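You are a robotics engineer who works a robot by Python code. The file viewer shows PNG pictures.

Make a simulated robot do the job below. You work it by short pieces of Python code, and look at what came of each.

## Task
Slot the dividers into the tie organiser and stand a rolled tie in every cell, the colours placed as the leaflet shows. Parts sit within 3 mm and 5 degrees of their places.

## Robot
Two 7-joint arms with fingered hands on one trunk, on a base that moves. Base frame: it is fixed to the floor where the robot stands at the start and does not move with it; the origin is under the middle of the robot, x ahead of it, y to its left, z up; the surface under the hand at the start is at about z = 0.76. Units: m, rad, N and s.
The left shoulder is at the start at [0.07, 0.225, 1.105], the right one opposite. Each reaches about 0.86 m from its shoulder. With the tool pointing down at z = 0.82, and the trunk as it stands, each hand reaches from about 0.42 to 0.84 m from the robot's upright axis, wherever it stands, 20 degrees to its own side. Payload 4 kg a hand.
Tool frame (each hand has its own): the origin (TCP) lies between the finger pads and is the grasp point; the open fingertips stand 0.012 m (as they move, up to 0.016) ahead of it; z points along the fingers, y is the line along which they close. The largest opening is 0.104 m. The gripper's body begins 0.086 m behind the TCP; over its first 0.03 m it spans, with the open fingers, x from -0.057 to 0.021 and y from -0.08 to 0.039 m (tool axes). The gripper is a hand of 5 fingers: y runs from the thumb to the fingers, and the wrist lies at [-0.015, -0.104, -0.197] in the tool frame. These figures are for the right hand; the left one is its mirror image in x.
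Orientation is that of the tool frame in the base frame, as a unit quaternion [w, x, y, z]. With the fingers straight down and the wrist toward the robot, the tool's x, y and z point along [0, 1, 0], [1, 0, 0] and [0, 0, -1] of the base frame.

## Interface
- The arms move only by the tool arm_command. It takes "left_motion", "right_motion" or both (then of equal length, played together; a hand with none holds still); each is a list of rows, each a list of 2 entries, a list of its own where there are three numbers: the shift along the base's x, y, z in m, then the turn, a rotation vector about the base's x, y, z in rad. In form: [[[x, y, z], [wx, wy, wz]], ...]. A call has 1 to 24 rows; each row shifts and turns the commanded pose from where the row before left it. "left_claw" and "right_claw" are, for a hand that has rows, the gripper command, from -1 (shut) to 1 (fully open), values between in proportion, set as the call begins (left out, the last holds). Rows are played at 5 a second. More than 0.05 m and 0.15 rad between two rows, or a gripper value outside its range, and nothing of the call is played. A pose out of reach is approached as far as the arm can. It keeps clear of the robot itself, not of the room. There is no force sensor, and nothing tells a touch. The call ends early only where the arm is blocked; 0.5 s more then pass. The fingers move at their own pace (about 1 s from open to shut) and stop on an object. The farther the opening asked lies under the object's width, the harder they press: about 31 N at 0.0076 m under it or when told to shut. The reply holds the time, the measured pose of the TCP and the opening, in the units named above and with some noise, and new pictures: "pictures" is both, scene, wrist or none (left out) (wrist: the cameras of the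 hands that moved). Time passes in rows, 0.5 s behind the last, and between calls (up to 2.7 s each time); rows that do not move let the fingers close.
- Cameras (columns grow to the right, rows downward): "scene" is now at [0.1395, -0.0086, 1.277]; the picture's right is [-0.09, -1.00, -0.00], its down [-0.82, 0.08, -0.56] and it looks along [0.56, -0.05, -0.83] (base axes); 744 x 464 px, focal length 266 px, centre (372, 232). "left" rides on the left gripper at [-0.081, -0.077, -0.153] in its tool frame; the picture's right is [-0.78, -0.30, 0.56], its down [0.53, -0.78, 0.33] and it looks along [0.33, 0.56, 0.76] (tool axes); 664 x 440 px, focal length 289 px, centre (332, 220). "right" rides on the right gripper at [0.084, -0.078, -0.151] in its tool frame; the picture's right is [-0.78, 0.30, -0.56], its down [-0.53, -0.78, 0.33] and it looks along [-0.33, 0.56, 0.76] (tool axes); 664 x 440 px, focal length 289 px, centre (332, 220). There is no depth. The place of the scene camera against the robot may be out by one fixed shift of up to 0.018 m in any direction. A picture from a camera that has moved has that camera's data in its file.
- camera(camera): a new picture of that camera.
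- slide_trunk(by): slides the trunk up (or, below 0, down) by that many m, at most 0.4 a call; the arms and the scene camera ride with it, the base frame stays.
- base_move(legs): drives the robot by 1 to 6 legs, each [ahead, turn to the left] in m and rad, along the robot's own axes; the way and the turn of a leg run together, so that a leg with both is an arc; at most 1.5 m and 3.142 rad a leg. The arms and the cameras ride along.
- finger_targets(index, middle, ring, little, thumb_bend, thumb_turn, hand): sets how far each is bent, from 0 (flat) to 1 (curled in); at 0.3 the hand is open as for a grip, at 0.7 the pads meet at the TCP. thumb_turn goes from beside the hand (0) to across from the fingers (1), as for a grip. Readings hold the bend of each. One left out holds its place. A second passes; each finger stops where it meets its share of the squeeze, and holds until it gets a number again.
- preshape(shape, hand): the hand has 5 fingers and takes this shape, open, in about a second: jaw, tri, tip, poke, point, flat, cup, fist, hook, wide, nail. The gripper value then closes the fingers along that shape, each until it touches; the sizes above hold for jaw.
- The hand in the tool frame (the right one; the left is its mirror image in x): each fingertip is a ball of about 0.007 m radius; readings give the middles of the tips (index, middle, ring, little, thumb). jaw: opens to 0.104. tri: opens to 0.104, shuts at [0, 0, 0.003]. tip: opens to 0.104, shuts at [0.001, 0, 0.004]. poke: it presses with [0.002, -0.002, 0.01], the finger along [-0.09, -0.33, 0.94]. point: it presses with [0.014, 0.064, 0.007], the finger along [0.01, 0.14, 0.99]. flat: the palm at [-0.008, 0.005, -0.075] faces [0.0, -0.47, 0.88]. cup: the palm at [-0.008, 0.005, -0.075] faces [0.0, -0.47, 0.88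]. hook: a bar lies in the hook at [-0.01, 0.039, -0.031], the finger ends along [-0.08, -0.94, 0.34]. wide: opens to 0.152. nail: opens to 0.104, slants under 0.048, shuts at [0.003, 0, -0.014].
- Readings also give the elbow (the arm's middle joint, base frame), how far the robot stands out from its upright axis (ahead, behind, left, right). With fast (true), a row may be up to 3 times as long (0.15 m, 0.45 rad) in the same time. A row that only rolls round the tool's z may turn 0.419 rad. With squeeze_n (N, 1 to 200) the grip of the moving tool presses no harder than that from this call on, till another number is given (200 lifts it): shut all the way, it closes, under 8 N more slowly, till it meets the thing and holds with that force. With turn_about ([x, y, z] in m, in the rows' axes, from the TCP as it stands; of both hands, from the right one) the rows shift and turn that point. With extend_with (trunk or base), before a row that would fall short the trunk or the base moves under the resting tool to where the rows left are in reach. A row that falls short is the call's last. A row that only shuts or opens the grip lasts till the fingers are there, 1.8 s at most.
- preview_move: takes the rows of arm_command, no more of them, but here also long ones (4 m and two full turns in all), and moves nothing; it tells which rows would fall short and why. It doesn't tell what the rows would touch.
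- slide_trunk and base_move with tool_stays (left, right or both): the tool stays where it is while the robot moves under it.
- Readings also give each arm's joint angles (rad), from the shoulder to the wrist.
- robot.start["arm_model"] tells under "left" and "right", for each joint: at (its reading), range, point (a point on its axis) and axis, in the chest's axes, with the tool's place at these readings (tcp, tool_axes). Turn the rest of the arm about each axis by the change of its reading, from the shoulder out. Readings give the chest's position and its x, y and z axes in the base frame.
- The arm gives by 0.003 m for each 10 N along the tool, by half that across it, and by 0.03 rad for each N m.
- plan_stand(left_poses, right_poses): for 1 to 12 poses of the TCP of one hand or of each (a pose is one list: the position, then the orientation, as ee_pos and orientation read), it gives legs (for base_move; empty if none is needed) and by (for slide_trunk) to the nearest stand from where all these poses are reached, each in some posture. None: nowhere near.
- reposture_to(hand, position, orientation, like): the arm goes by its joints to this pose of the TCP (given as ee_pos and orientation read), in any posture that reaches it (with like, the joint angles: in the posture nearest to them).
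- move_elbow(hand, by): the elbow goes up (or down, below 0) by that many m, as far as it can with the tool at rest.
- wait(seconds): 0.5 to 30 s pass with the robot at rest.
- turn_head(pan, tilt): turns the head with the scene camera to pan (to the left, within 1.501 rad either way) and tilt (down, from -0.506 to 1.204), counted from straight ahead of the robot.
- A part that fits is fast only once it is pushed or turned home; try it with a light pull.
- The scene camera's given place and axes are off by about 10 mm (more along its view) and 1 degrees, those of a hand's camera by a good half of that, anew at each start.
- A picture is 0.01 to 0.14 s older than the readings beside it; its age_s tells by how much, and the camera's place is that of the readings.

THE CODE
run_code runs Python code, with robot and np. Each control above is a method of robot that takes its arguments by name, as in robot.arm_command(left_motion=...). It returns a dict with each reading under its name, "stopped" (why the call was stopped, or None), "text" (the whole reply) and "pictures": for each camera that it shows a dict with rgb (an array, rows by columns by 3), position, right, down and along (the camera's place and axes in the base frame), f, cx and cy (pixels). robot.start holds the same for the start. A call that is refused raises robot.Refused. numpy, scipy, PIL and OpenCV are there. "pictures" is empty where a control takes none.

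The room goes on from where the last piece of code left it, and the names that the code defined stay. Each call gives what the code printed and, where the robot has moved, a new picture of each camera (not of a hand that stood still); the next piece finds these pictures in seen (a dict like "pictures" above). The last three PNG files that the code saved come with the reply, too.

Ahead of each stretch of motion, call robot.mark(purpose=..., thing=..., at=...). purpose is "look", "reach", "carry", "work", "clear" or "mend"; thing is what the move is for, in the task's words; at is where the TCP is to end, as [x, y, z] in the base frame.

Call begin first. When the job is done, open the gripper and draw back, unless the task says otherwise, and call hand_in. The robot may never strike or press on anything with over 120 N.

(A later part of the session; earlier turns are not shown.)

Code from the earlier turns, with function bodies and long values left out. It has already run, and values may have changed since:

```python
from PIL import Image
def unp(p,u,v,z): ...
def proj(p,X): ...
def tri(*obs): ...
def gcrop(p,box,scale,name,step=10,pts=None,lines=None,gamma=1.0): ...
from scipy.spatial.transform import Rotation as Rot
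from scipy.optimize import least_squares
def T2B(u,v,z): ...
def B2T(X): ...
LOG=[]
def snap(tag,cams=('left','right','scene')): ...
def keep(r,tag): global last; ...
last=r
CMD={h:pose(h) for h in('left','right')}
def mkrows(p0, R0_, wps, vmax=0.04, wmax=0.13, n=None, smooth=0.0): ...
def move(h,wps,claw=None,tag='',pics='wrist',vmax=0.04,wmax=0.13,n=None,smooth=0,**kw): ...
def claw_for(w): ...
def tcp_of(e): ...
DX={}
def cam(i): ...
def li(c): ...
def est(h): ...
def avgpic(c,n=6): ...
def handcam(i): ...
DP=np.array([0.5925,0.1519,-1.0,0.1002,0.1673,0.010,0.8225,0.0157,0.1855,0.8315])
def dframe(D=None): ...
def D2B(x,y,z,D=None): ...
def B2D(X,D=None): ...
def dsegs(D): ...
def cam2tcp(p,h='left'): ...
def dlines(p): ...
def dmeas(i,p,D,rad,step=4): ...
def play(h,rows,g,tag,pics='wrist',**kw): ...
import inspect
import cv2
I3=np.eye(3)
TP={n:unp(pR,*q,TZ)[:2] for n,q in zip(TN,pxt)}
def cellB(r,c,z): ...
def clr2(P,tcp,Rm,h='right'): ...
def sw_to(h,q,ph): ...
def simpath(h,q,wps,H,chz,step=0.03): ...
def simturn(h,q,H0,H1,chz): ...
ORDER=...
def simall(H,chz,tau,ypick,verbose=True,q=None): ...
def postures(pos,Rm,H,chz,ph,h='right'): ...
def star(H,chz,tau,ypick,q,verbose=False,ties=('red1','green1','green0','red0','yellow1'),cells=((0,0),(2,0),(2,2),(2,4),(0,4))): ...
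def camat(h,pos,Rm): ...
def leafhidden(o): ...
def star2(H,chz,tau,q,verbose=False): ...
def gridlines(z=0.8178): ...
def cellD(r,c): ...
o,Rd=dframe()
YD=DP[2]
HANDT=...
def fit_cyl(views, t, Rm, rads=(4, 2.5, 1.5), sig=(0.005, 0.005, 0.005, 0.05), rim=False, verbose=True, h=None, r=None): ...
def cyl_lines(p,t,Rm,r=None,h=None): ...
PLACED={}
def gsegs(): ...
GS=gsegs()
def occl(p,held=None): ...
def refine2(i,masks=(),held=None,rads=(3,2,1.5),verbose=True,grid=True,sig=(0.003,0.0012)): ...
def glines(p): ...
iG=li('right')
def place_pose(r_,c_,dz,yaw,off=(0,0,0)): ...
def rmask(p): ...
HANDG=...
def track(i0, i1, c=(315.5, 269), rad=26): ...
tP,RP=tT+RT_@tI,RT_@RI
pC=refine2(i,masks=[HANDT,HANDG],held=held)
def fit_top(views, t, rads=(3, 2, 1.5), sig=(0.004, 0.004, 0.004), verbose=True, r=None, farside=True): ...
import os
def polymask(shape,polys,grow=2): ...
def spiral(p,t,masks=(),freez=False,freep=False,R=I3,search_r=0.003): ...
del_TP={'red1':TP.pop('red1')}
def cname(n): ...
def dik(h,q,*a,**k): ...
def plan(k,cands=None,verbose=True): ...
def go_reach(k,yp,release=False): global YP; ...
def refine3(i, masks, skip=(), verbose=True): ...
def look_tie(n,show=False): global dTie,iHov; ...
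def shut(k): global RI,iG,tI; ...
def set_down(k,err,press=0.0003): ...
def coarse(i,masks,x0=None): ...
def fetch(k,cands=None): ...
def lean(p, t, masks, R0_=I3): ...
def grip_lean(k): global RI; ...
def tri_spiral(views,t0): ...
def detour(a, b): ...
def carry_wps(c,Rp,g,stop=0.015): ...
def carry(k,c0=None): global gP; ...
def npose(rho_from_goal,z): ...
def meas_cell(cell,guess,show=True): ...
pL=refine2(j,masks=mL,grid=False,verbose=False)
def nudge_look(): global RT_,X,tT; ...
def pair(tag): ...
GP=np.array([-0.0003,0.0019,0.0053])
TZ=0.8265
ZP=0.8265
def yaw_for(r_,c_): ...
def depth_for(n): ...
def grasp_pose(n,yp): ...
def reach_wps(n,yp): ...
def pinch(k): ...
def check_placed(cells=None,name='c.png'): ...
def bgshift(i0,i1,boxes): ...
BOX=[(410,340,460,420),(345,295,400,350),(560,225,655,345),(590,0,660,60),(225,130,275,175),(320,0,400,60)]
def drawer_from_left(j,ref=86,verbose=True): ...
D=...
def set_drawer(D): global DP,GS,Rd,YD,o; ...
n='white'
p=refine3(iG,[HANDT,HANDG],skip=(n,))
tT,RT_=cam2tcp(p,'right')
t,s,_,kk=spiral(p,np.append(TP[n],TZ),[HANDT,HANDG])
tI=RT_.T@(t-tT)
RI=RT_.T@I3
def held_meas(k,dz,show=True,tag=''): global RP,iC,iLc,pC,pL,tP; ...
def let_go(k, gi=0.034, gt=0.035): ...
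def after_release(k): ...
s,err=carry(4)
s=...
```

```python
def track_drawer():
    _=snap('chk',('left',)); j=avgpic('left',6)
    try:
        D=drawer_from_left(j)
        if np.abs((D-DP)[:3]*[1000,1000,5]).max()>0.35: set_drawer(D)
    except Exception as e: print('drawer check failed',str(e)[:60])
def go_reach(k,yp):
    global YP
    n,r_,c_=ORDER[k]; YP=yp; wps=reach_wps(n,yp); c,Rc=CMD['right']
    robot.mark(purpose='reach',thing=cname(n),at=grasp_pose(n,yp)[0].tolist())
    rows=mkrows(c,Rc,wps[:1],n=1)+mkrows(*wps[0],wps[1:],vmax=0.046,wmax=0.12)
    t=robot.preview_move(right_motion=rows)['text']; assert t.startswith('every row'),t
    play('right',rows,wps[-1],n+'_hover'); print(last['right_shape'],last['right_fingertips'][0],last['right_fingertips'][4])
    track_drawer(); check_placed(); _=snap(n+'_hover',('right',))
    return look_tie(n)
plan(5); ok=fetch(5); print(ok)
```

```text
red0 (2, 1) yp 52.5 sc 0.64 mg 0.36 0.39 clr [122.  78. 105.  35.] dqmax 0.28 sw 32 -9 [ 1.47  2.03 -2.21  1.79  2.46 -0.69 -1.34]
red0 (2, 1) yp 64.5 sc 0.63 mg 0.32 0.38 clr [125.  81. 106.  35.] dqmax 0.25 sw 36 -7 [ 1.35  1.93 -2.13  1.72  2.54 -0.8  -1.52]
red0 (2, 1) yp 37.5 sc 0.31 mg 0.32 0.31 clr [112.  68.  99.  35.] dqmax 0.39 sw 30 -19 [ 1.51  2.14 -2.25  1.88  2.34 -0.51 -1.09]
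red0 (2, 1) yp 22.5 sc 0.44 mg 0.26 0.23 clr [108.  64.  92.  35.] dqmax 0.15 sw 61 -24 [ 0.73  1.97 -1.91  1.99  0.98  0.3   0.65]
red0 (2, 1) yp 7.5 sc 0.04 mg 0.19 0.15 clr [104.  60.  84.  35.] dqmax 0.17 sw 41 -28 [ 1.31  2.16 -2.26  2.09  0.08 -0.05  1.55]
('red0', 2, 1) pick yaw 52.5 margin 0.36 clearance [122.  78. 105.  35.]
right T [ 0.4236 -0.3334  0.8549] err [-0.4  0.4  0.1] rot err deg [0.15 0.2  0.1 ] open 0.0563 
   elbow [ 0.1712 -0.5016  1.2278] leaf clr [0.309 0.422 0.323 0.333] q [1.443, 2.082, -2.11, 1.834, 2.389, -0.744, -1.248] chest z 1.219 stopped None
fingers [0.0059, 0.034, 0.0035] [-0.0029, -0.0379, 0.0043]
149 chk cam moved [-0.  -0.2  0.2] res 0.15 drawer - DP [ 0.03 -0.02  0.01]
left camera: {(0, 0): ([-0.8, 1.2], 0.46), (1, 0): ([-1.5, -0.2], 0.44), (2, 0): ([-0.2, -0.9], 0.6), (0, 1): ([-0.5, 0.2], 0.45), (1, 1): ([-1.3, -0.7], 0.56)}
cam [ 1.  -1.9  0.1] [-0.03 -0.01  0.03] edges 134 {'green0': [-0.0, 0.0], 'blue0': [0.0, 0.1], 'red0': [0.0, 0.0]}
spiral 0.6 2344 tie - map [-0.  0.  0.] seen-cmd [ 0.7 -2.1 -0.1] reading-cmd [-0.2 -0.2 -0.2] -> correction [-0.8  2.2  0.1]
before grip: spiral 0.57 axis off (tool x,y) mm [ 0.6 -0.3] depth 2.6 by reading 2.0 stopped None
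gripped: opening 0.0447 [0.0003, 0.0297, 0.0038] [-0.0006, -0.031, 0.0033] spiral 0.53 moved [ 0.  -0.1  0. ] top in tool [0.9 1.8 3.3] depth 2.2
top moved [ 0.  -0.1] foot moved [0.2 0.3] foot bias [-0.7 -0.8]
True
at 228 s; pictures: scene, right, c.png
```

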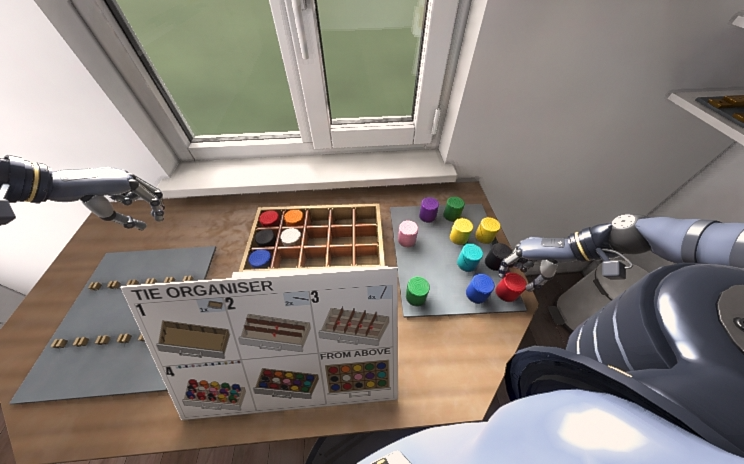

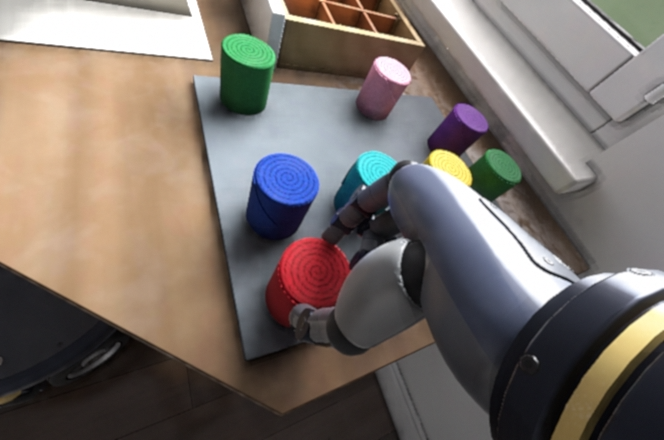

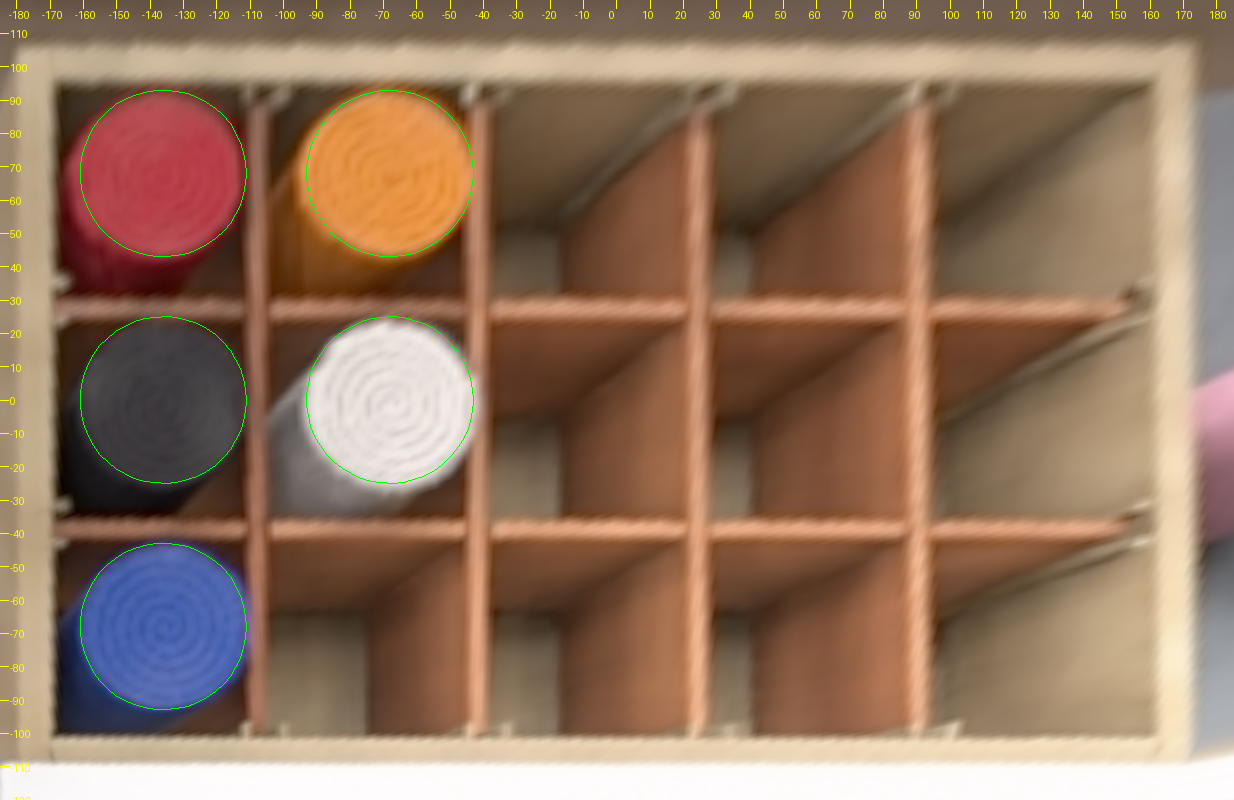

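```python
n,r_,c_=ORDER[5]; g=place_pose(r_,c_,0,yaw_for(r_,c_))
robot.mark(purpose='carry',thing=cname(n),at=g[0].tolist())
cG,RG=CMD['right']
move('right',[(cG+[0,0,0.012],RG)],n=2,tag='T6lift'); i1=li('right'); print(track(iG,i1),last['right_fingertips'][0],last['right_fingertips'][4])
_=snap('T6lift',('right',)); i2=avgpic('right',4); print(track(i1,i2))
gcrop(handcam(i2),(220,180,400,360),5,'a.png',20,lines=cyl_lines(handcam(i2),tI,RI),gamma=0.6)
```

```text
right T [ 0.4238 -0.3317  0.8418] err [0.5 0.4 1. ] rot err deg [0.13 0.09 0.09] open 0.0447 
   elbow [ 0.1699 -0.4978  1.2249] leaf clr [0.309 0.42  0.325 0.331] q [1.471, 2.061, -2.168, 1.817, 2.402, -0.716, -1.274] chest z 1.219 stopped None
(array([ 0.0748,  0.1004,  0.0011, -0.0039]), np.float32(0.9818611)) [0.0003, 0.0297, 0.0038] [-0.0006, -0.031, 0.0033]
(array([ 0.008 , -0.0186, -0.    ,  0.0001]), np.float32(0.9979245))
at 228 s; pictures: scene, right, a.png
```

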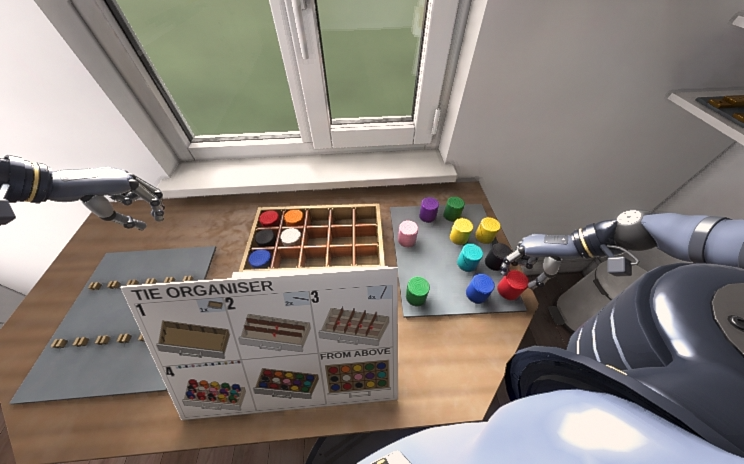

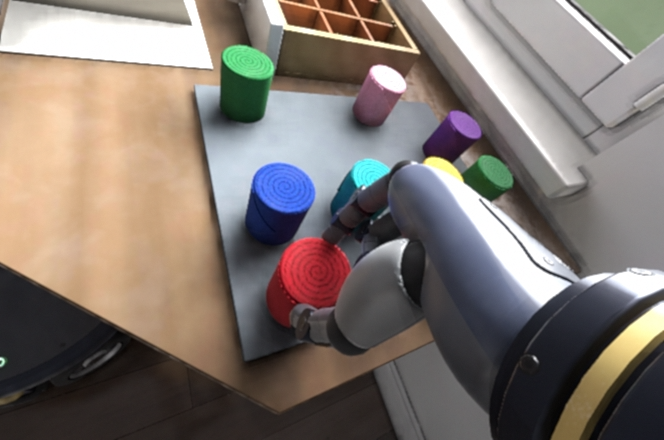

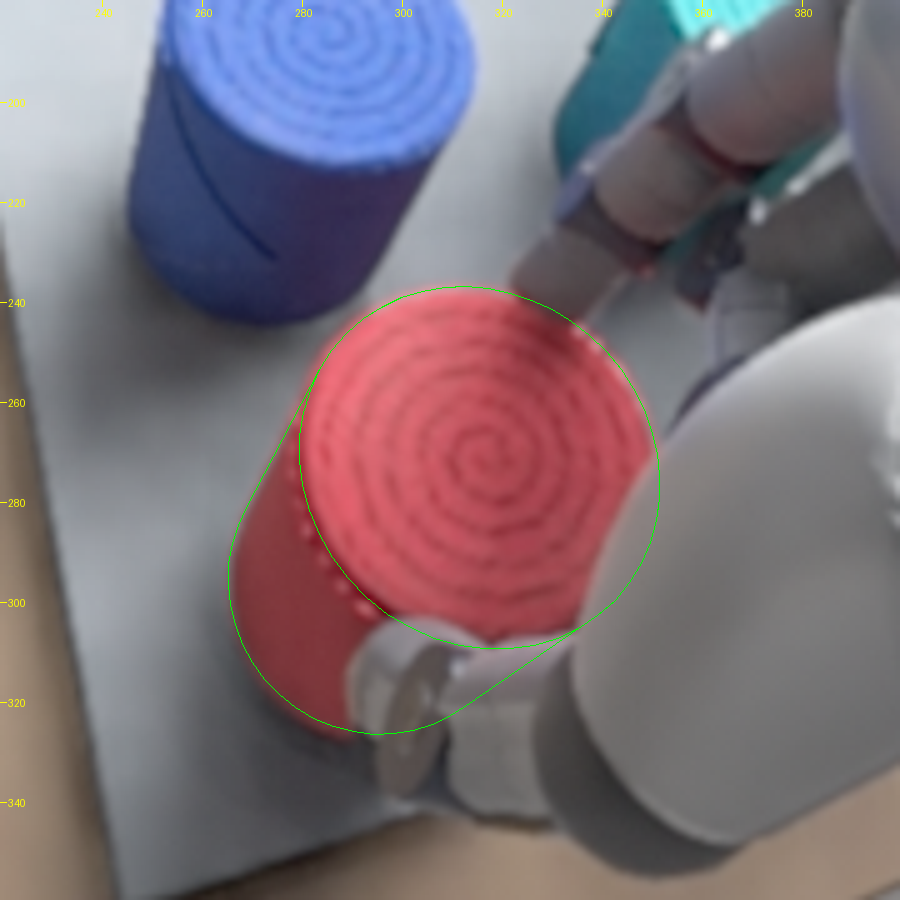

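```python
def let_go(k,w=0.0555):
    n,r_,c_=ORDER[k]; robot.mark(purpose='clear',thing=cname(n),at=(CMD['right'][0]+[0,0,0.035]).tolist())
    keep(robot.arm_command(right_motion=[[[0,0,0],[0,0,0]]],right_claw=claw_for(w)),n+'_rel')
    return after_release(k)
def put(k,c0=None,w=0.0555,press=0.0):
    s,err=carry(k,c0)
    if not(s>0.35 and np.abs(err).max()<0.004): return None
    s,e2=set_down(k,err*[0.75,0.75,1],press=press)
    if not(s>0.35 and np.linalg.norm(e2[:2])<0.0018 and e2[2]<0.002): return None
    return let_go(k,w)
BIAS=T2B(0.0002,0.0007,0)
res=put(5,cG); print(res)
```

```text
carry: margin 0.39 clearance [126.  82. 105.  35.]
right T [0.5293 0.2169 0.8444] err [ 1.4  2.  -0. ] rot err deg [-0.05  0.15  0.35] open 0.0446 
   elbow [ 0.4701 -0.209   1.0963] leaf clr [0.191 0.132 0.152 0.09 ] q [1.126, 0.611, -1.529, 1.597, 0.941, -0.698, 0.803] chest z 1.2186 stopped None
stop: spiral 0.59 shift in hand [-0.4 -0.1 -0.1] z by size 0.8 | top - goal [ 0.9 -0.2 -0.3] z by reading -0.2 foot [ 0.7 -0.5] seen-cmd [ 0.5 -0.6 -0.3] cam dx [ 0.2 -0.9  0.4]
   both cameras: top - goal [ 1.  -0.  -0.9] 0.54
set: spiral 0.59 shift in hand [ 0.  -0.1  0. ] z by size 0.5 | top - goal [-0.4 -0.9  0.4] z by reading -0.2 foot [-0.5 -1.1] seen-cmd [ 0.1 -1.8  0.1] cam dx [ 1.  -1.8  1. ]
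released: opening 0.0536 [-0.0003, 0.0337, 0.0038] [-0.0001, -0.0347, 0.0042] [0.49, 1.0, 1.0, 1.0, 0.5, 1.0] index, thumb from axis [35.5 34.1] 
   spiral 0.59 off [-0.1 -0.8] z by size 0.4 clock 234.9
(np.float64(0.0008455388038809125), (np.float64(35.537422855410625), np.float64(34.062577144589376)))
at 235 s; pictures: scene, right, a.png, b.png
```

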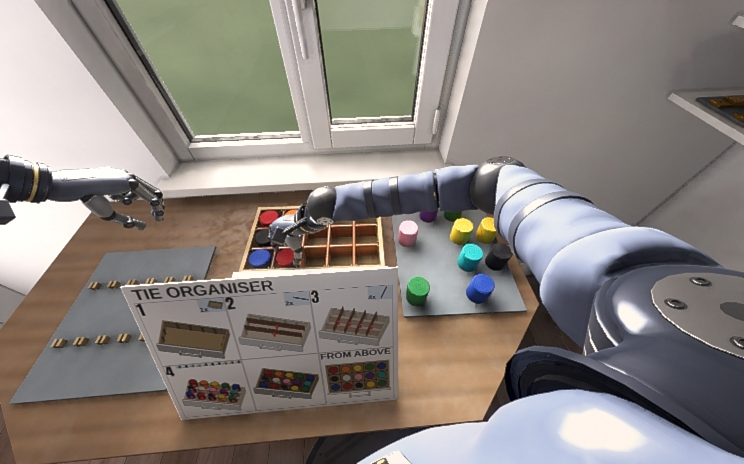

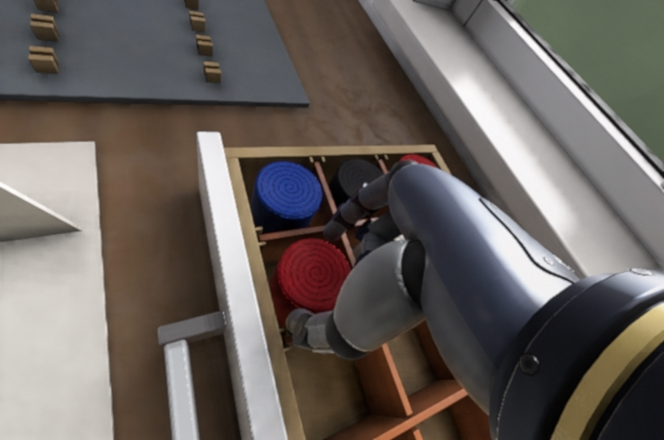

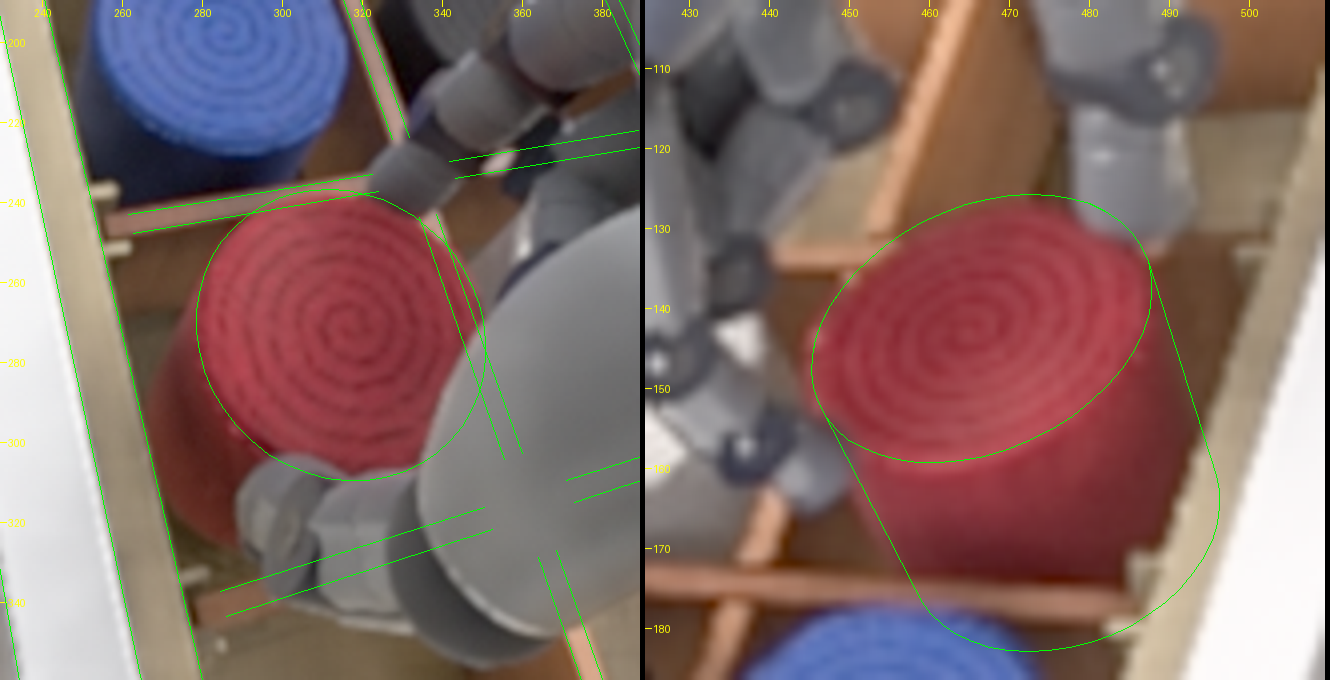

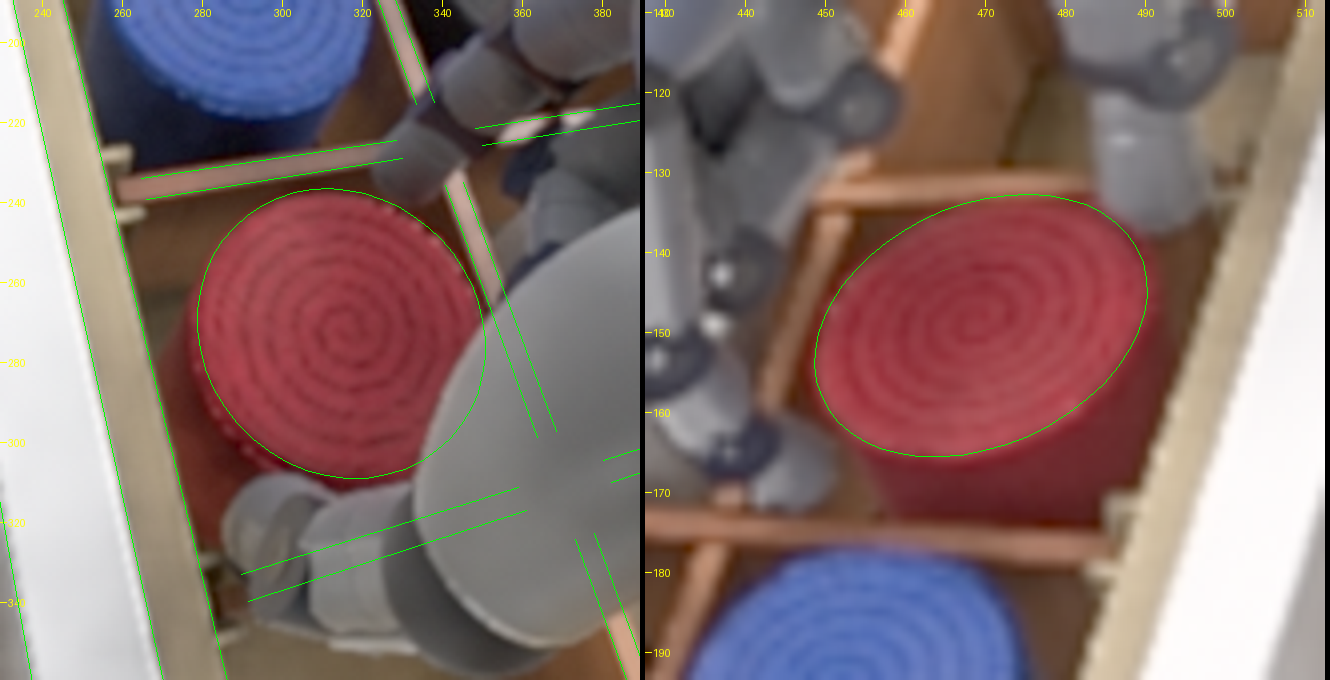

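```python
def cycle(k,w=0.0555,cands=None):
    ok=fetch(k,cands); print('pinched',ok)
    if not ok: return None
    res=put(k,w=w)
    if os.path.exists('a.png'): os.remove('a.png')
    print(res); return res
res=cycle(6,0.055)
```

```text
('yellow0', 0, 2) pick yaw 52 margin 0.28 clearance [131.  85. 105.  36.]
right T [ 0.6028 -0.26    0.8533] err [ 1.7 -0.6 -1.5] rot err deg [ 0.05  0.02 -0.03] open 0.0556 
   elbow [ 0.3312 -0.4562  1.202 ] leaf clr [0.309 0.399 0.364 0.3  ] q [0.888, 1.546, -1.463, 1.433, 2.517, -0.721, -1.086] chest z 1.2213 stopped None
tip [-0.0002, 0.0352, 0.0036] [-0.0005, -0.036, 0.0031]
165 chk cam moved [ 0.3  0.1 -0.3] res 0.08 drawer - DP [-0.06 -0.07 -0.  ]
left camera: {(0, 0): ([-0.7, 1.2], 0.46), (1, 0): ([-1.5, -0.1], 0.43), (2, 0): ([-0.2, -0.9], 0.6), (0, 1): ([-0.5, 0.1], 0.43), (1, 1): ([-1.3, -0.7], 0.56), (2, 1): ([-0.2, -0.8], 0.58)}
cam [ 0.7 -1.3 -0.3] [-0.06  0.13  0.07] edges 208 {'teal': [0.2, -0.1], 'pink': [0.1, 0.0], 'yellow0': [0.0, 0.0], 'yellow1': [-0.1, 0.0]}
spiral 0.62 2458 tie - map [-0.  0.  0.] seen-cmd [ 2.  -3.2 -1.8] reading-cmd [ 1.8 -1.8 -1.3] -> correction [-2.1  3.2  1.8]
before grip: spiral 0.59 axis off (tool x,y) mm [ 0.6 -0.3] depth 3.1 by reading 2.1 stopped None
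gripped: opening 0.0448 [-0.0002, 0.0283, 0.0035] [-0.0008, -0.0313, 0.0027] spiral 0.58 moved [ 0.2 -0.4  0. ] top in tool [0.6 1.5 2.4] depth 3.0
top moved [ 0.1 -0.4] foot moved [ 0.2 -0.4] foot bias [-0.3 -0. ]
pinched True
carry: margin 0.38 clearance [138. 150. 222. 160.]
right T [0.6643 0.1452 0.8442] err [ 1.7 -0.4  0.6] rot err deg [-0.2  -0.11 -0.04] open 0.0443 
   elbow [ 0.4729 -0.2209  1.1149] leaf clr [0.207 0.204 0.282 0.221] q [1.19, 0.661, -1.515, 1.194, 1.567, -0.611, 0.084] chest z 1.2175 stopped None
stop: spiral 0.6 shift in hand [ 0.1 -0.4  0. ] z by size 0.5 | top - goal [ 0.4 -0.5  0.2] z by reading 0.2 foot [ 0.7 -0.5] seen-cmd [ 0.5 -0.9  0.2] cam dx [-1.7 -0.2 -0.2]
set: spiral 0.61 shift in hand [ 0.1 -0.3  0. ] z by size 0.4 | top - goal [ 0.4 -0.4  0.7] z by reading 1.1 foot [ 0.6 -0.4] seen-cmd [ 0.9 -1.3  0.9] cam dx [-0.1 -1.9 -0.6]
released: opening 0.052 [0.0003, 0.0316, 0.0035] [0.0002, -0.0346, 0.0026] [0.5, 1.0, 1.0, 1.0, 0.49, 1.0] index, thumb from axis [32.6 34.8] 
   spiral 0.61 off [0.8 0.4] z by size 0.4 clock 247.2
(np.float64(0.0009126103708896454), (np.float64(32.553175071012966), np.float64(34.84682492898704)))
at 247 s; pictures: scene, right, c.png, b.png
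```

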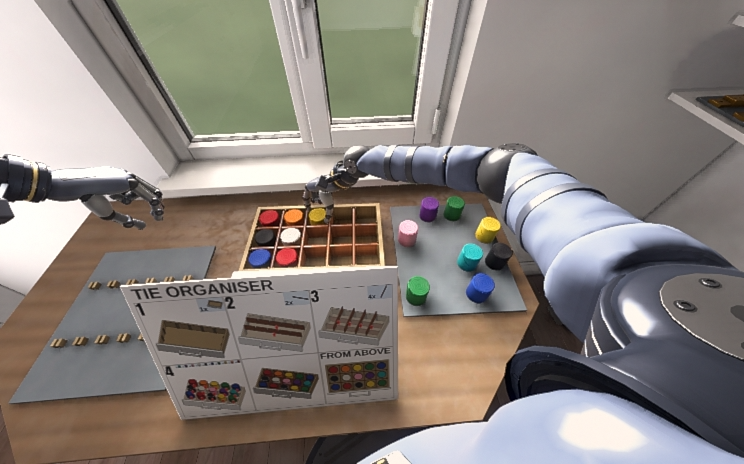

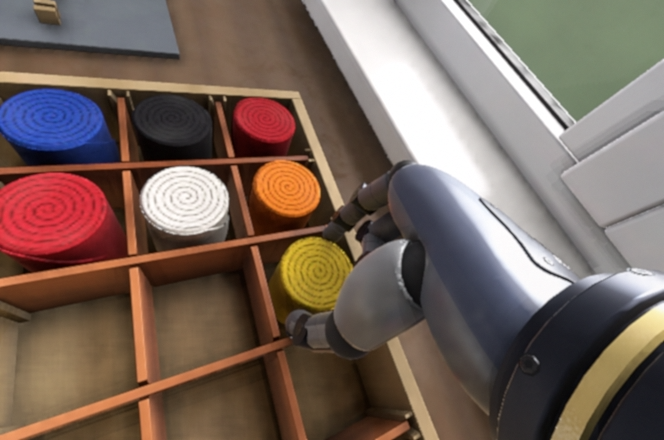

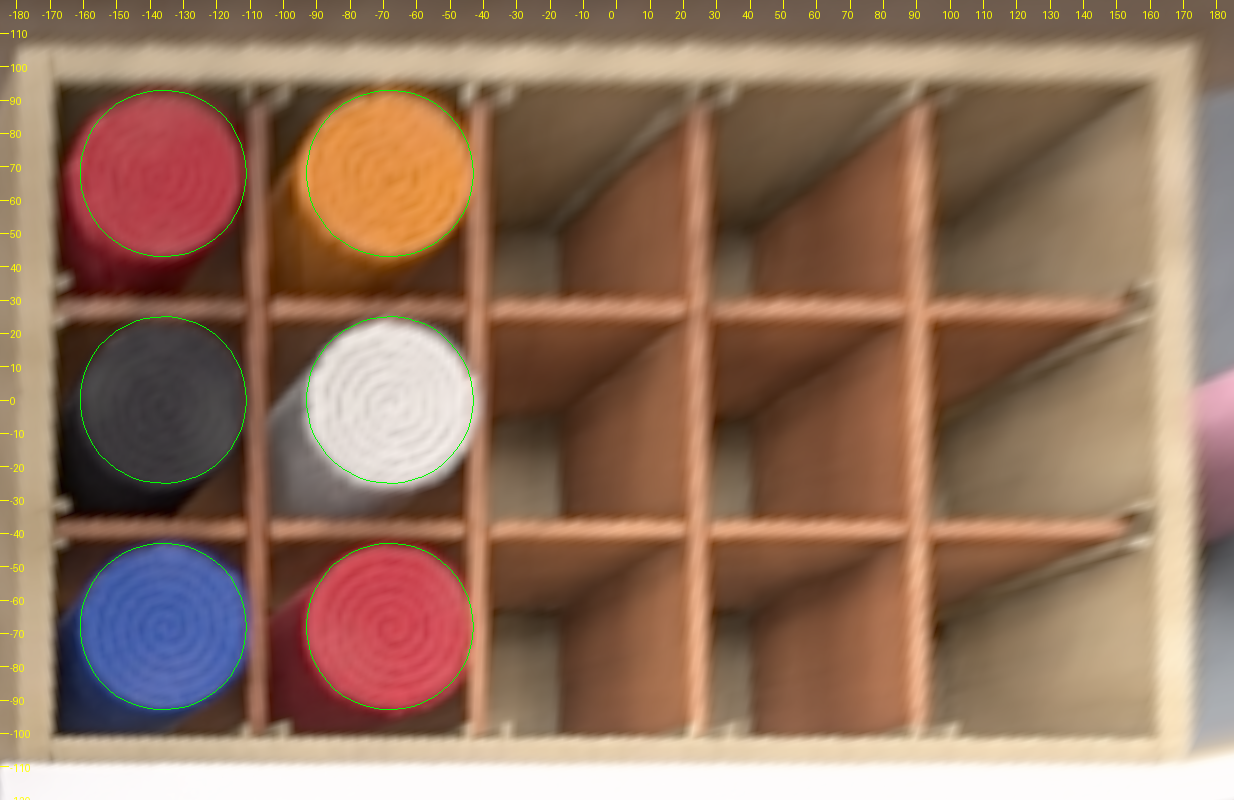

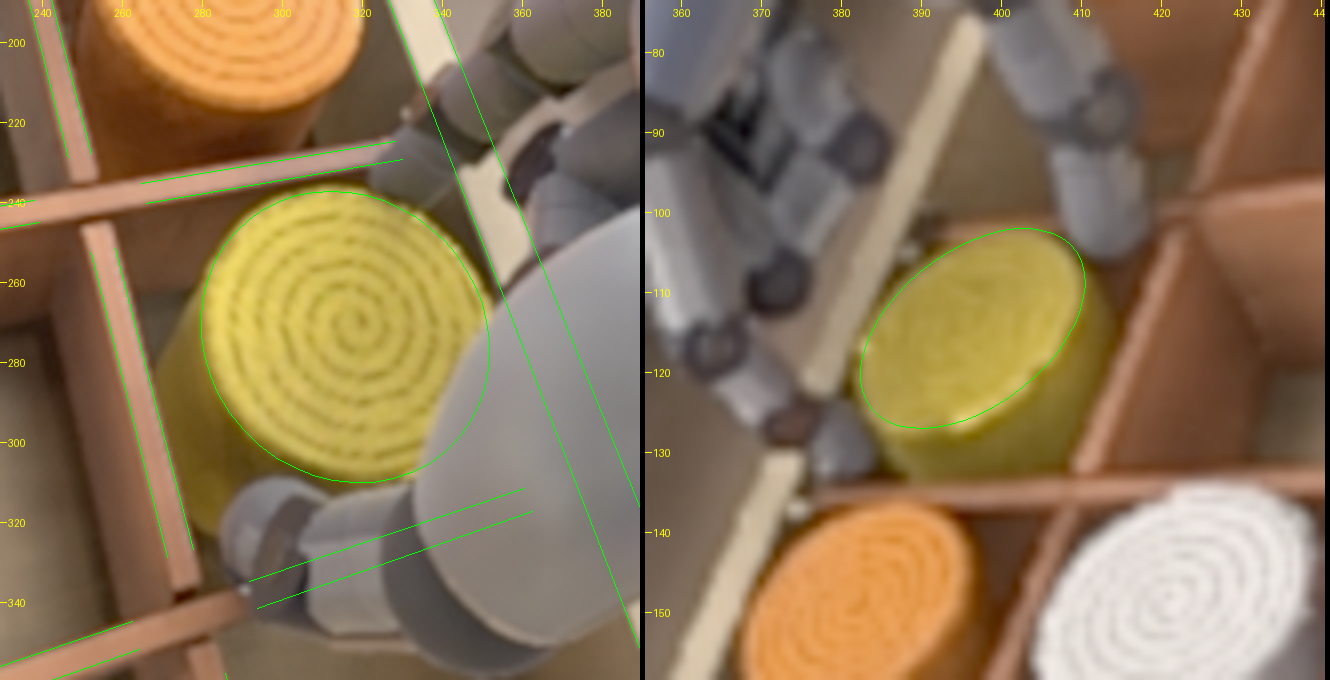

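```python
check_placed.__defaults__=(None,None)
res=cycle(7,0.056)
```

```text
('pink', 1, 2) pick yaw 45 margin 0.69 clearance [146. 121. 154.  94.]
right T [ 0.6037 -0.108   0.8548] err [ 1.4 -1.1  1.1] rot err deg [-0.01  0.08  0.04] open 0.0558 
   elbow [ 0.3729 -0.4216  1.1771] leaf clr [0.304 0.282 0.268 0.179] q [1.056, 1.379, -1.534, 1.707, 1.805, -0.469, -0.168] chest z 1.2179 stopped None
tip [-0.0003, 0.0345, 0.0037] [0.0008, -0.0358, 0.0028]
179 chk cam moved [-0.3 -0.1  0.2] res 0.17 drawer - DP [0.08 0.01 0.01]
left camera: {(0, 0): ([-0.8, 1.2], 0.44), (1, 0): ([-1.5, -0.2], 0.44), (2, 0): ([-0.2, -0.9], 0.6), (0, 1): ([-0.5, 0.1], 0.46), (1, 1): ([-1.3, -0.8], 0.56), (2, 1): ([-0.3, -0.9], 0.58), (0, 2): ([1.6, -0.2], 0.2)}
cam [ 0.1 -1.1 -0.2] [-0.11  0.08  0.05] edges 421 {'pink': [0.1, -0.1]}
spiral 0.62 2347 tie - map [-0.1 -0.1  0. ] seen-cmd [ 1.7 -2.3  1.5] reading-cmd [ 1.9 -1.   1.8] -> correction [-1.8  2.3 -1.5]
before grip: spiral 0.58 axis off (tool x,y) mm [-0.5  1.1] depth 5.6 by reading 5.7 stopped None
gripped: opening 0.0438 [-0.0002, 0.0294, 0.0041] [0.0002, -0.0309, 0.0029] spiral 0.58 moved [-0.9 -0.5  0. ] top in tool [1.  2.  0.2] depth 5.2
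top moved [-0.8 -0.4] foot moved [-0.7 -0.3] foot bias [-1.2 -0.3]
pinched True
carry: margin 0.69 clearance [161. 120. 153.  93.]
right T [0.5948 0.1474 0.8414] err [ 0.8  1.  -0. ] rot err deg [0.15 0.11 0.05] open 0.0444 
   elbow [ 0.4672 -0.2554  1.113 ] leaf clr [0.224 0.17  0.2   0.149] q [1.14, 0.763, -1.534, 1.557, 1.035, -0.623, 0.745] chest z 1.2176 stopped None
stop: spiral 0.6 shift in hand [ 0.  -0.1  0. ] z by size 1.1 | top - goal [ 1.4  0.7 -0.2] z by reading 0.4 foot [1.3 0.9] seen-cmd [ 1.3  0.  -0.2] cam dx [ 0.5 -0.7 -0.3]
   both cameras: top - goal [ 1.4  0.7 -0.3] 0.46
set: spiral 0.59 shift in hand [ 0.  -0.1 -0. ] z by size 1.1 | top - goal [-0.  -0.8 -0. ] z by reading 0.4 foot [-0.1 -0.7] seen-cmd [ 0.8 -0.9  0.1] cam dx [-0.2 -1.3 -0.2]
released: opening 0.0561 [0.0005, 0.0349, 0.0043] [0.0002, -0.0361, 0.0033] [0.48, 0.97, 0.99, 1.0, 0.49, 1.0] index, thumb from axis [36.2 36. ] 
   spiral 0.59 off [ 0.3 -0.7] z by size 0.9 clock 257.2
(np.float64(0.0008041982531754764), (np.float64(36.19598346741966), np.float64(36.00401653258034)))
at 257 s; pictures: scene, right, b.png
```

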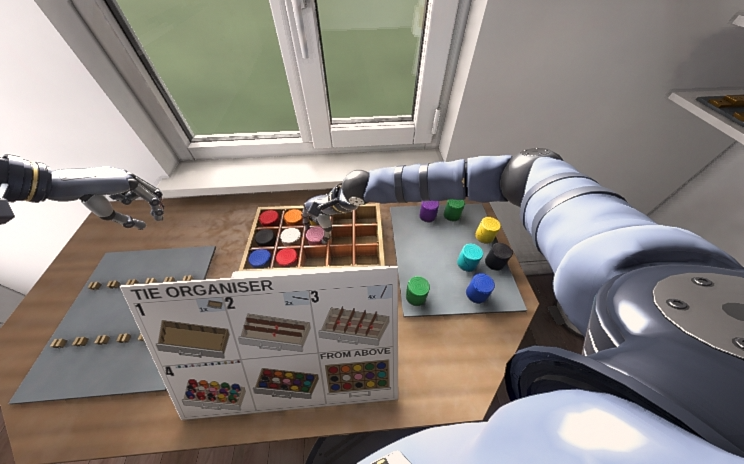

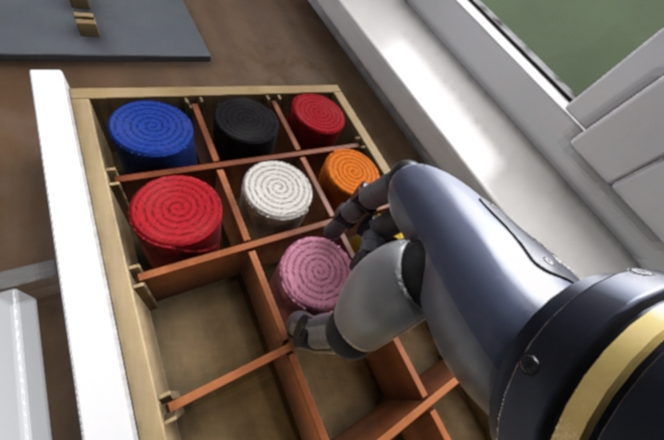

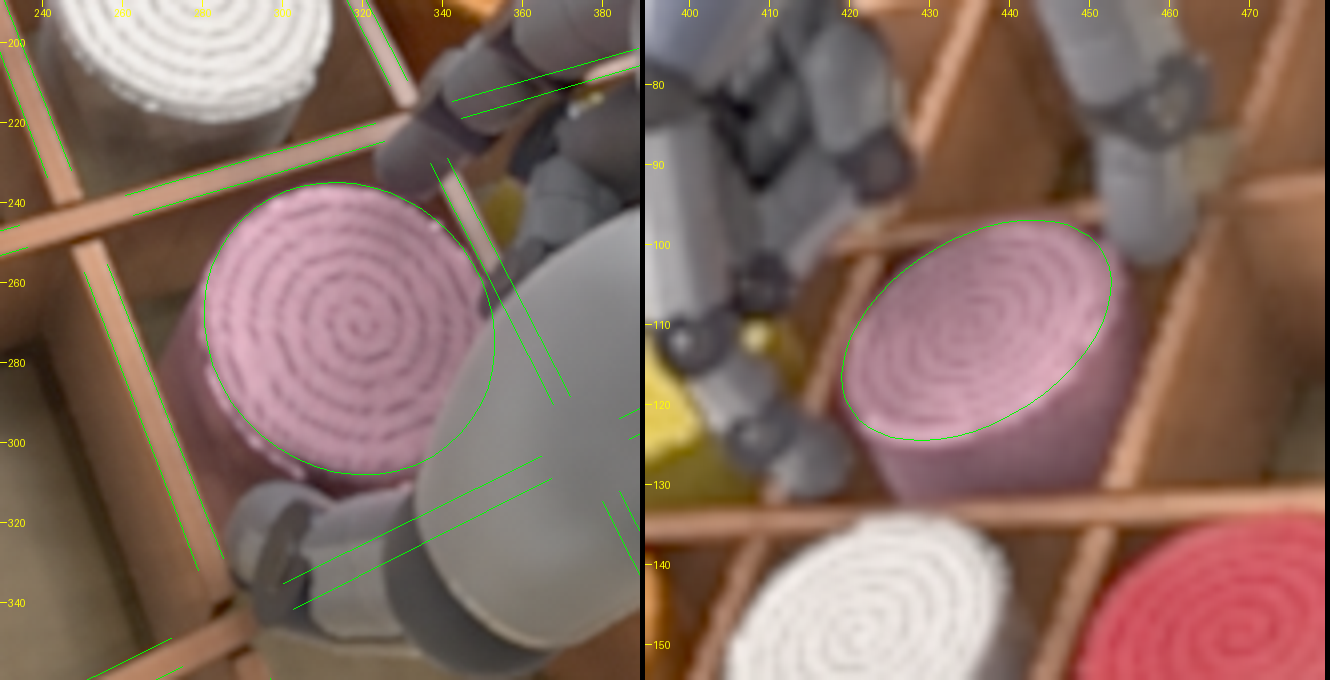

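```python
exec(inspect.getsource(pinch).replace("[0.8,0.8,0.7]","[0.8,0.8,0.45]"))
res=cycle(8,0.0555)
```

```text
('black1', 2, 2) pick yaw 37.5 margin 0.24 clearance [161.  81. 100.  31.]
right T [ 0.5128 -0.3325  0.8571] err [1.2 2.  2.3] rot err deg [0.03 0.1  0.04] open 0.0564 
   elbow [ 0.2225 -0.4953  1.2265] leaf clr [0.307 0.423 0.361 0.314] q [1.379, 1.92, -2.026, 1.716, 2.473, -0.565, -1.028] chest z 1.2177 stopped None
tip [0.0005, 0.0349, 0.0043] [0.0002, -0.0361, 0.0033]
193 chk cam moved [ 0.8 -0.3 -0.1] res 0.18 drawer - DP [ 0.06 -0.04 -0.  ]
left camera: {(0, 0): ([-0.7, 1.2], 0.46), (1, 0): ([-1.6, -0.2], 0.43), (2, 0): ([-0.2, -0.9], 0.6), (0, 1): ([-0.5, 0.1], 0.42), (1, 1): ([-1.3, -0.8], 0.56), (2, 1): ([-0.2, -0.9], 0.59), (0, 2): ([1.5, -0.1], 0.19), (1, 2): ([-0.0, -0.6], 0.51)}
cam [ 0.8 -2.2 -0.9] [-0.03  0.    0.13] edges 147 {'green0': [0.1, 0.0], 'blue0': [0.1, 0.0], 'teal': [-0.0, 0.1], 'black1': [-0.0, 0.0]}
spiral 0.54 2198 tie - map [0. 0. 0.] seen-cmd [ 1.9 -0.3  1.4] reading-cmd [1.2 1.8 2.3] -> correction [-1.9  0.3 -1.4]
before grip: spiral 0.49 axis off (tool x,y) mm [1.3 0.9] depth 3.1 by reading 2.6 stopped None
gripped: opening 0.0463 [-0.0004, 0.0303, 0.0041] [0.001, -0.0312, 0.0029] spiral 0.46 moved [-1.4 -0.7  0. ] top in tool [1.9 2.1 2.1] depth 3.7
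top moved [-1.4 -0.7] foot moved [-1.  -0.6] foot bias [-0.2  0.8]
pinched True
carry: margin 0.39 clearance [164.  84. 101.  32.]
right T [0.5277 0.1468 0.8444] err [0.4 0.5 1.4] rot err deg [ 0.13  0.16 -0.19] open 0.0451 
   elbow [ 0.4493 -0.2743  1.0974] leaf clr [0.229 0.132 0.148 0.086] q [1.023, 0.813, -1.438, 1.756, 0.948, -0.691, 0.726] chest z 1.2181 stopped None
stop: spiral 0.48 shift in hand [0.3 0.1 0.1] z by size 1.8 | top - goal [ 0.7 -1.3  1. ] z by reading 1.0 foot [ 0.3 -1.3] seen-cmd [ 0.7 -2.3  1. ] cam dx [ 0.9 -0.7  0.4]
   both cameras: top - goal [ 0.8 -1.2  0.4] 0.41
set: spiral 0.47 shift in hand [0.5 0.8 0.1] z by size 2.2 | top - goal [0.7 0.9 0.5] z by reading 0.2 foot [0.2 1. ] seen-cmd [ 0.7 -1.7  1.4] cam dx [ 0.3 -0.4  0.8]
released: opening 0.0529 [-0.0003, 0.034, 0.0041] [0.001, -0.0325, 0.0032] [0.49, 1.0, 1.0, 1.0, 0.5, 0.99] index, thumb from axis [34.  33.7] 
   spiral 0.48 off [1.1 1.4] z by size 2.1 clock 269.1
(np.float64(0.0018047003697053631), (np.float64(33.99750425919215), np.float64(33.70249574080786)))
at 269 s; pictures: scene, right, b.png
```

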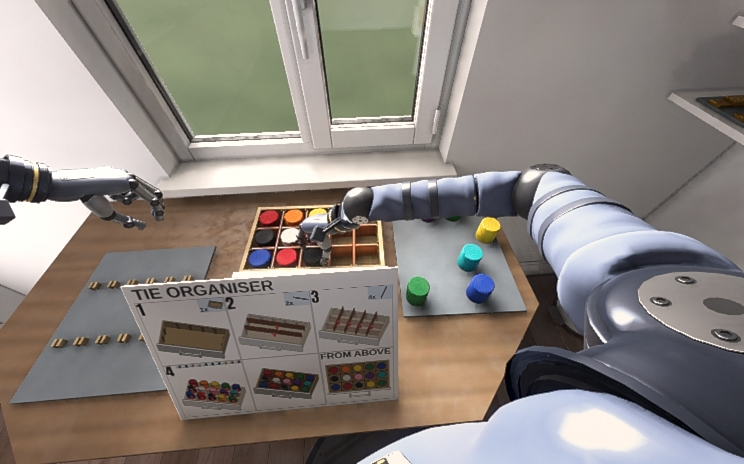

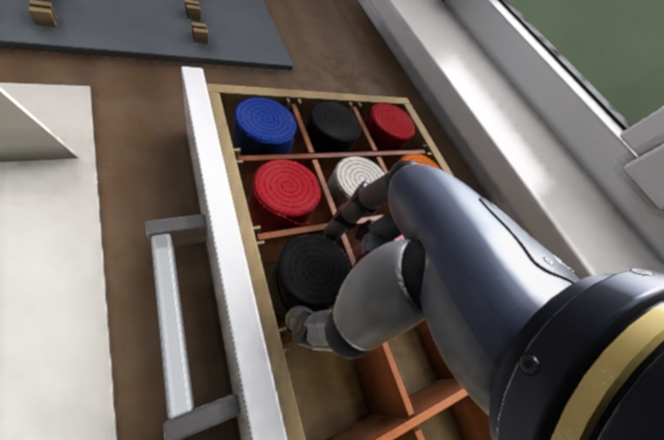

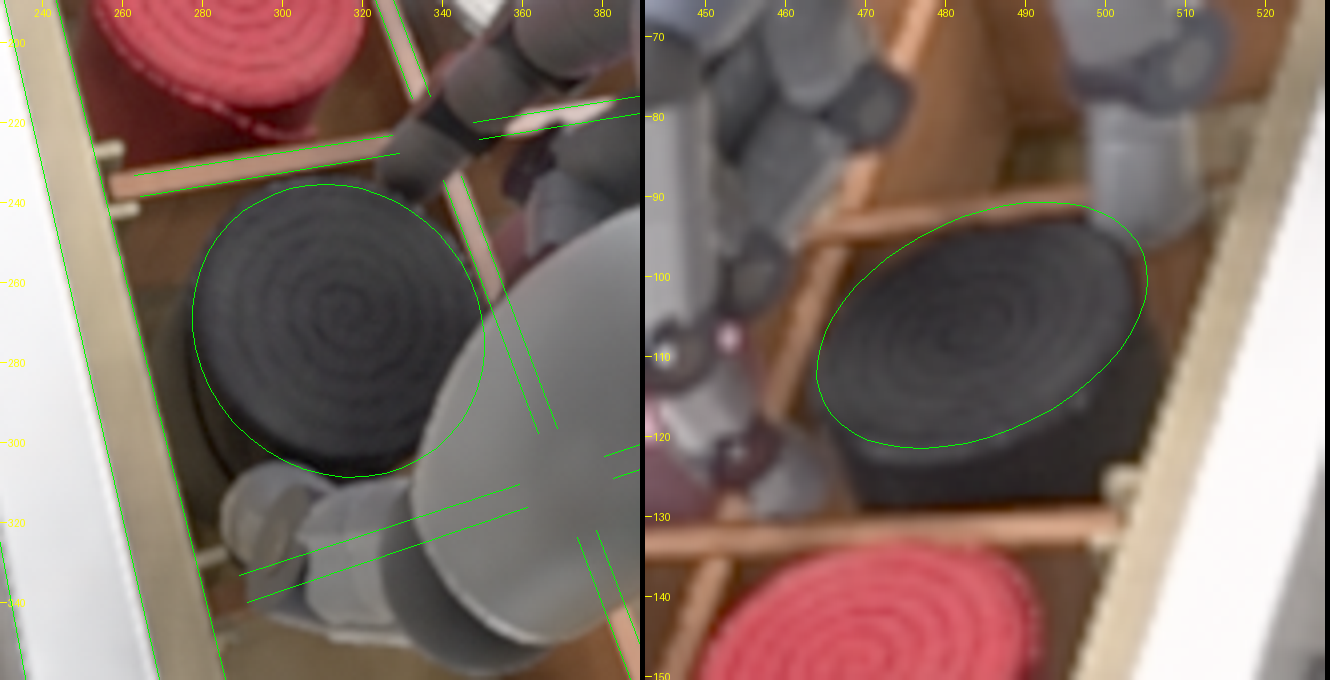

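```python
res=cycle(9,0.0555)
```

```text
('green1', 0, 3) pick yaw 52 margin 0.45 clearance [167.  86. 102.  33.]
right T [ 0.6889 -0.2593  0.8555] err [-0.4  1.   0.7] rot err deg [ 0.15  0.02 -0.19] open 0.0555 
   elbow [ 0.3823 -0.4075  1.1502] leaf clr [0.298 0.384 0.424 0.352] q [0.84, 1.278, -1.173, 0.988, 2.342, -0.99, -1.049] chest z 1.2212 stopped None
tip [-0.0004, 0.0349, 0.0043] [-0.0008, -0.0354, 0.0023]
207 chk cam moved [-0.  0. -0.] res 0.11 drawer - DP [-0.02 -0.05 -0.01]
left camera: {(0, 0): ([-0.8, 1.2], 0.46), (1, 0): ([-1.5, -0.1], 0.44), (2, 0): ([-0.2, -0.9], 0.6), (0, 1): ([-0.5, 0.2], 0.44), (1, 1): ([-1.3, -0.7], 0.56), (2, 1): ([-0.3, -0.8], 0.58), (0, 2): ([1.5, -0.1], 0.19), (1, 2): ([-0.0, -0.6], 0.52), (2, 2): ([1.0, 1.0], 0.47)}
cam [ 0.6 -1.6  0.3] [-0.08  0.05  0.1 ] edges 203 {'purple': [0.2, 0.1], 'green1': [0.1, -0.0]}
spiral 0.6 2291 tie - map [-0.  0.  0.] seen-cmd [ 0.1 -1.8  0.8] reading-cmd [-0.2 -0.1  0.7] -> correction [-0.1  1.8 -0.8]
before grip: spiral 0.59 axis off (tool x,y) mm [ 1.2 -0.7] depth 3.2 by reading 2.9 stopped None
gripped: opening 0.0454 [-0.0002, 0.0289, 0.0044] [-0.001, -0.0319, 0.0034] spiral 0.58 moved [0.3 0.4 0. ] top in tool [1.6 1.7 2.5] depth 3.2
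top moved [0.2 0.4] foot moved [0.5 0.2] foot bias [-0.7 -0.5]
pinched True
carry: margin 0.5 clearance [174. 180. 235. 164.]
right T [0.6637 0.0762 0.8448] err [ 1.4 -0.5  1.4] rot err deg [0.02 0.31 0.18] open 0.0448 
   elbow [ 0.4556 -0.2819  1.1161] leaf clr [0.237 0.23  0.283 0.219] q [1.114, 0.838, -1.424, 1.307, 1.627, -0.639, -0.044] chest z 1.2174 stopped None
stop: spiral 0.59 shift in hand [0.1 0.1 0. ] z by size 0.4 | top - goal [ 1.2 -1.   0.8] z by reading 0.9 foot [ 1.2 -0.9] seen-cmd [ 1.  -1.8  0.8] cam dx [-0.6 -1.6 -0.5]
set: spiral 0.59 shift in hand [-0.   0.2 -0. ] z by size 0.5 | top - goal [ 1.1 -0.1 -0.6] z by reading 0.1 foot [ 1.1 -0.1] seen-cmd [ 1.6 -1.7  0.3] cam dx [ 0.1 -1.5 -0.7]
released: opening 0.0556 [-0.0005, 0.0333, 0.0029] [-0.0002, -0.0352, 0.0025] [0.5, 1.0, 1.0, 1.0, 0.48, 1.0] index, thumb from axis [34.6 35.1] 
   spiral 0.59 off [0.7 0.6] z by size -0.5 clock 280.8
(np.float64(0.0008902360373761882), (np.float64(34.55407306806113), np.float64(35.145926931938874)))
at 281 s; pictures: scene, right, b.png
```

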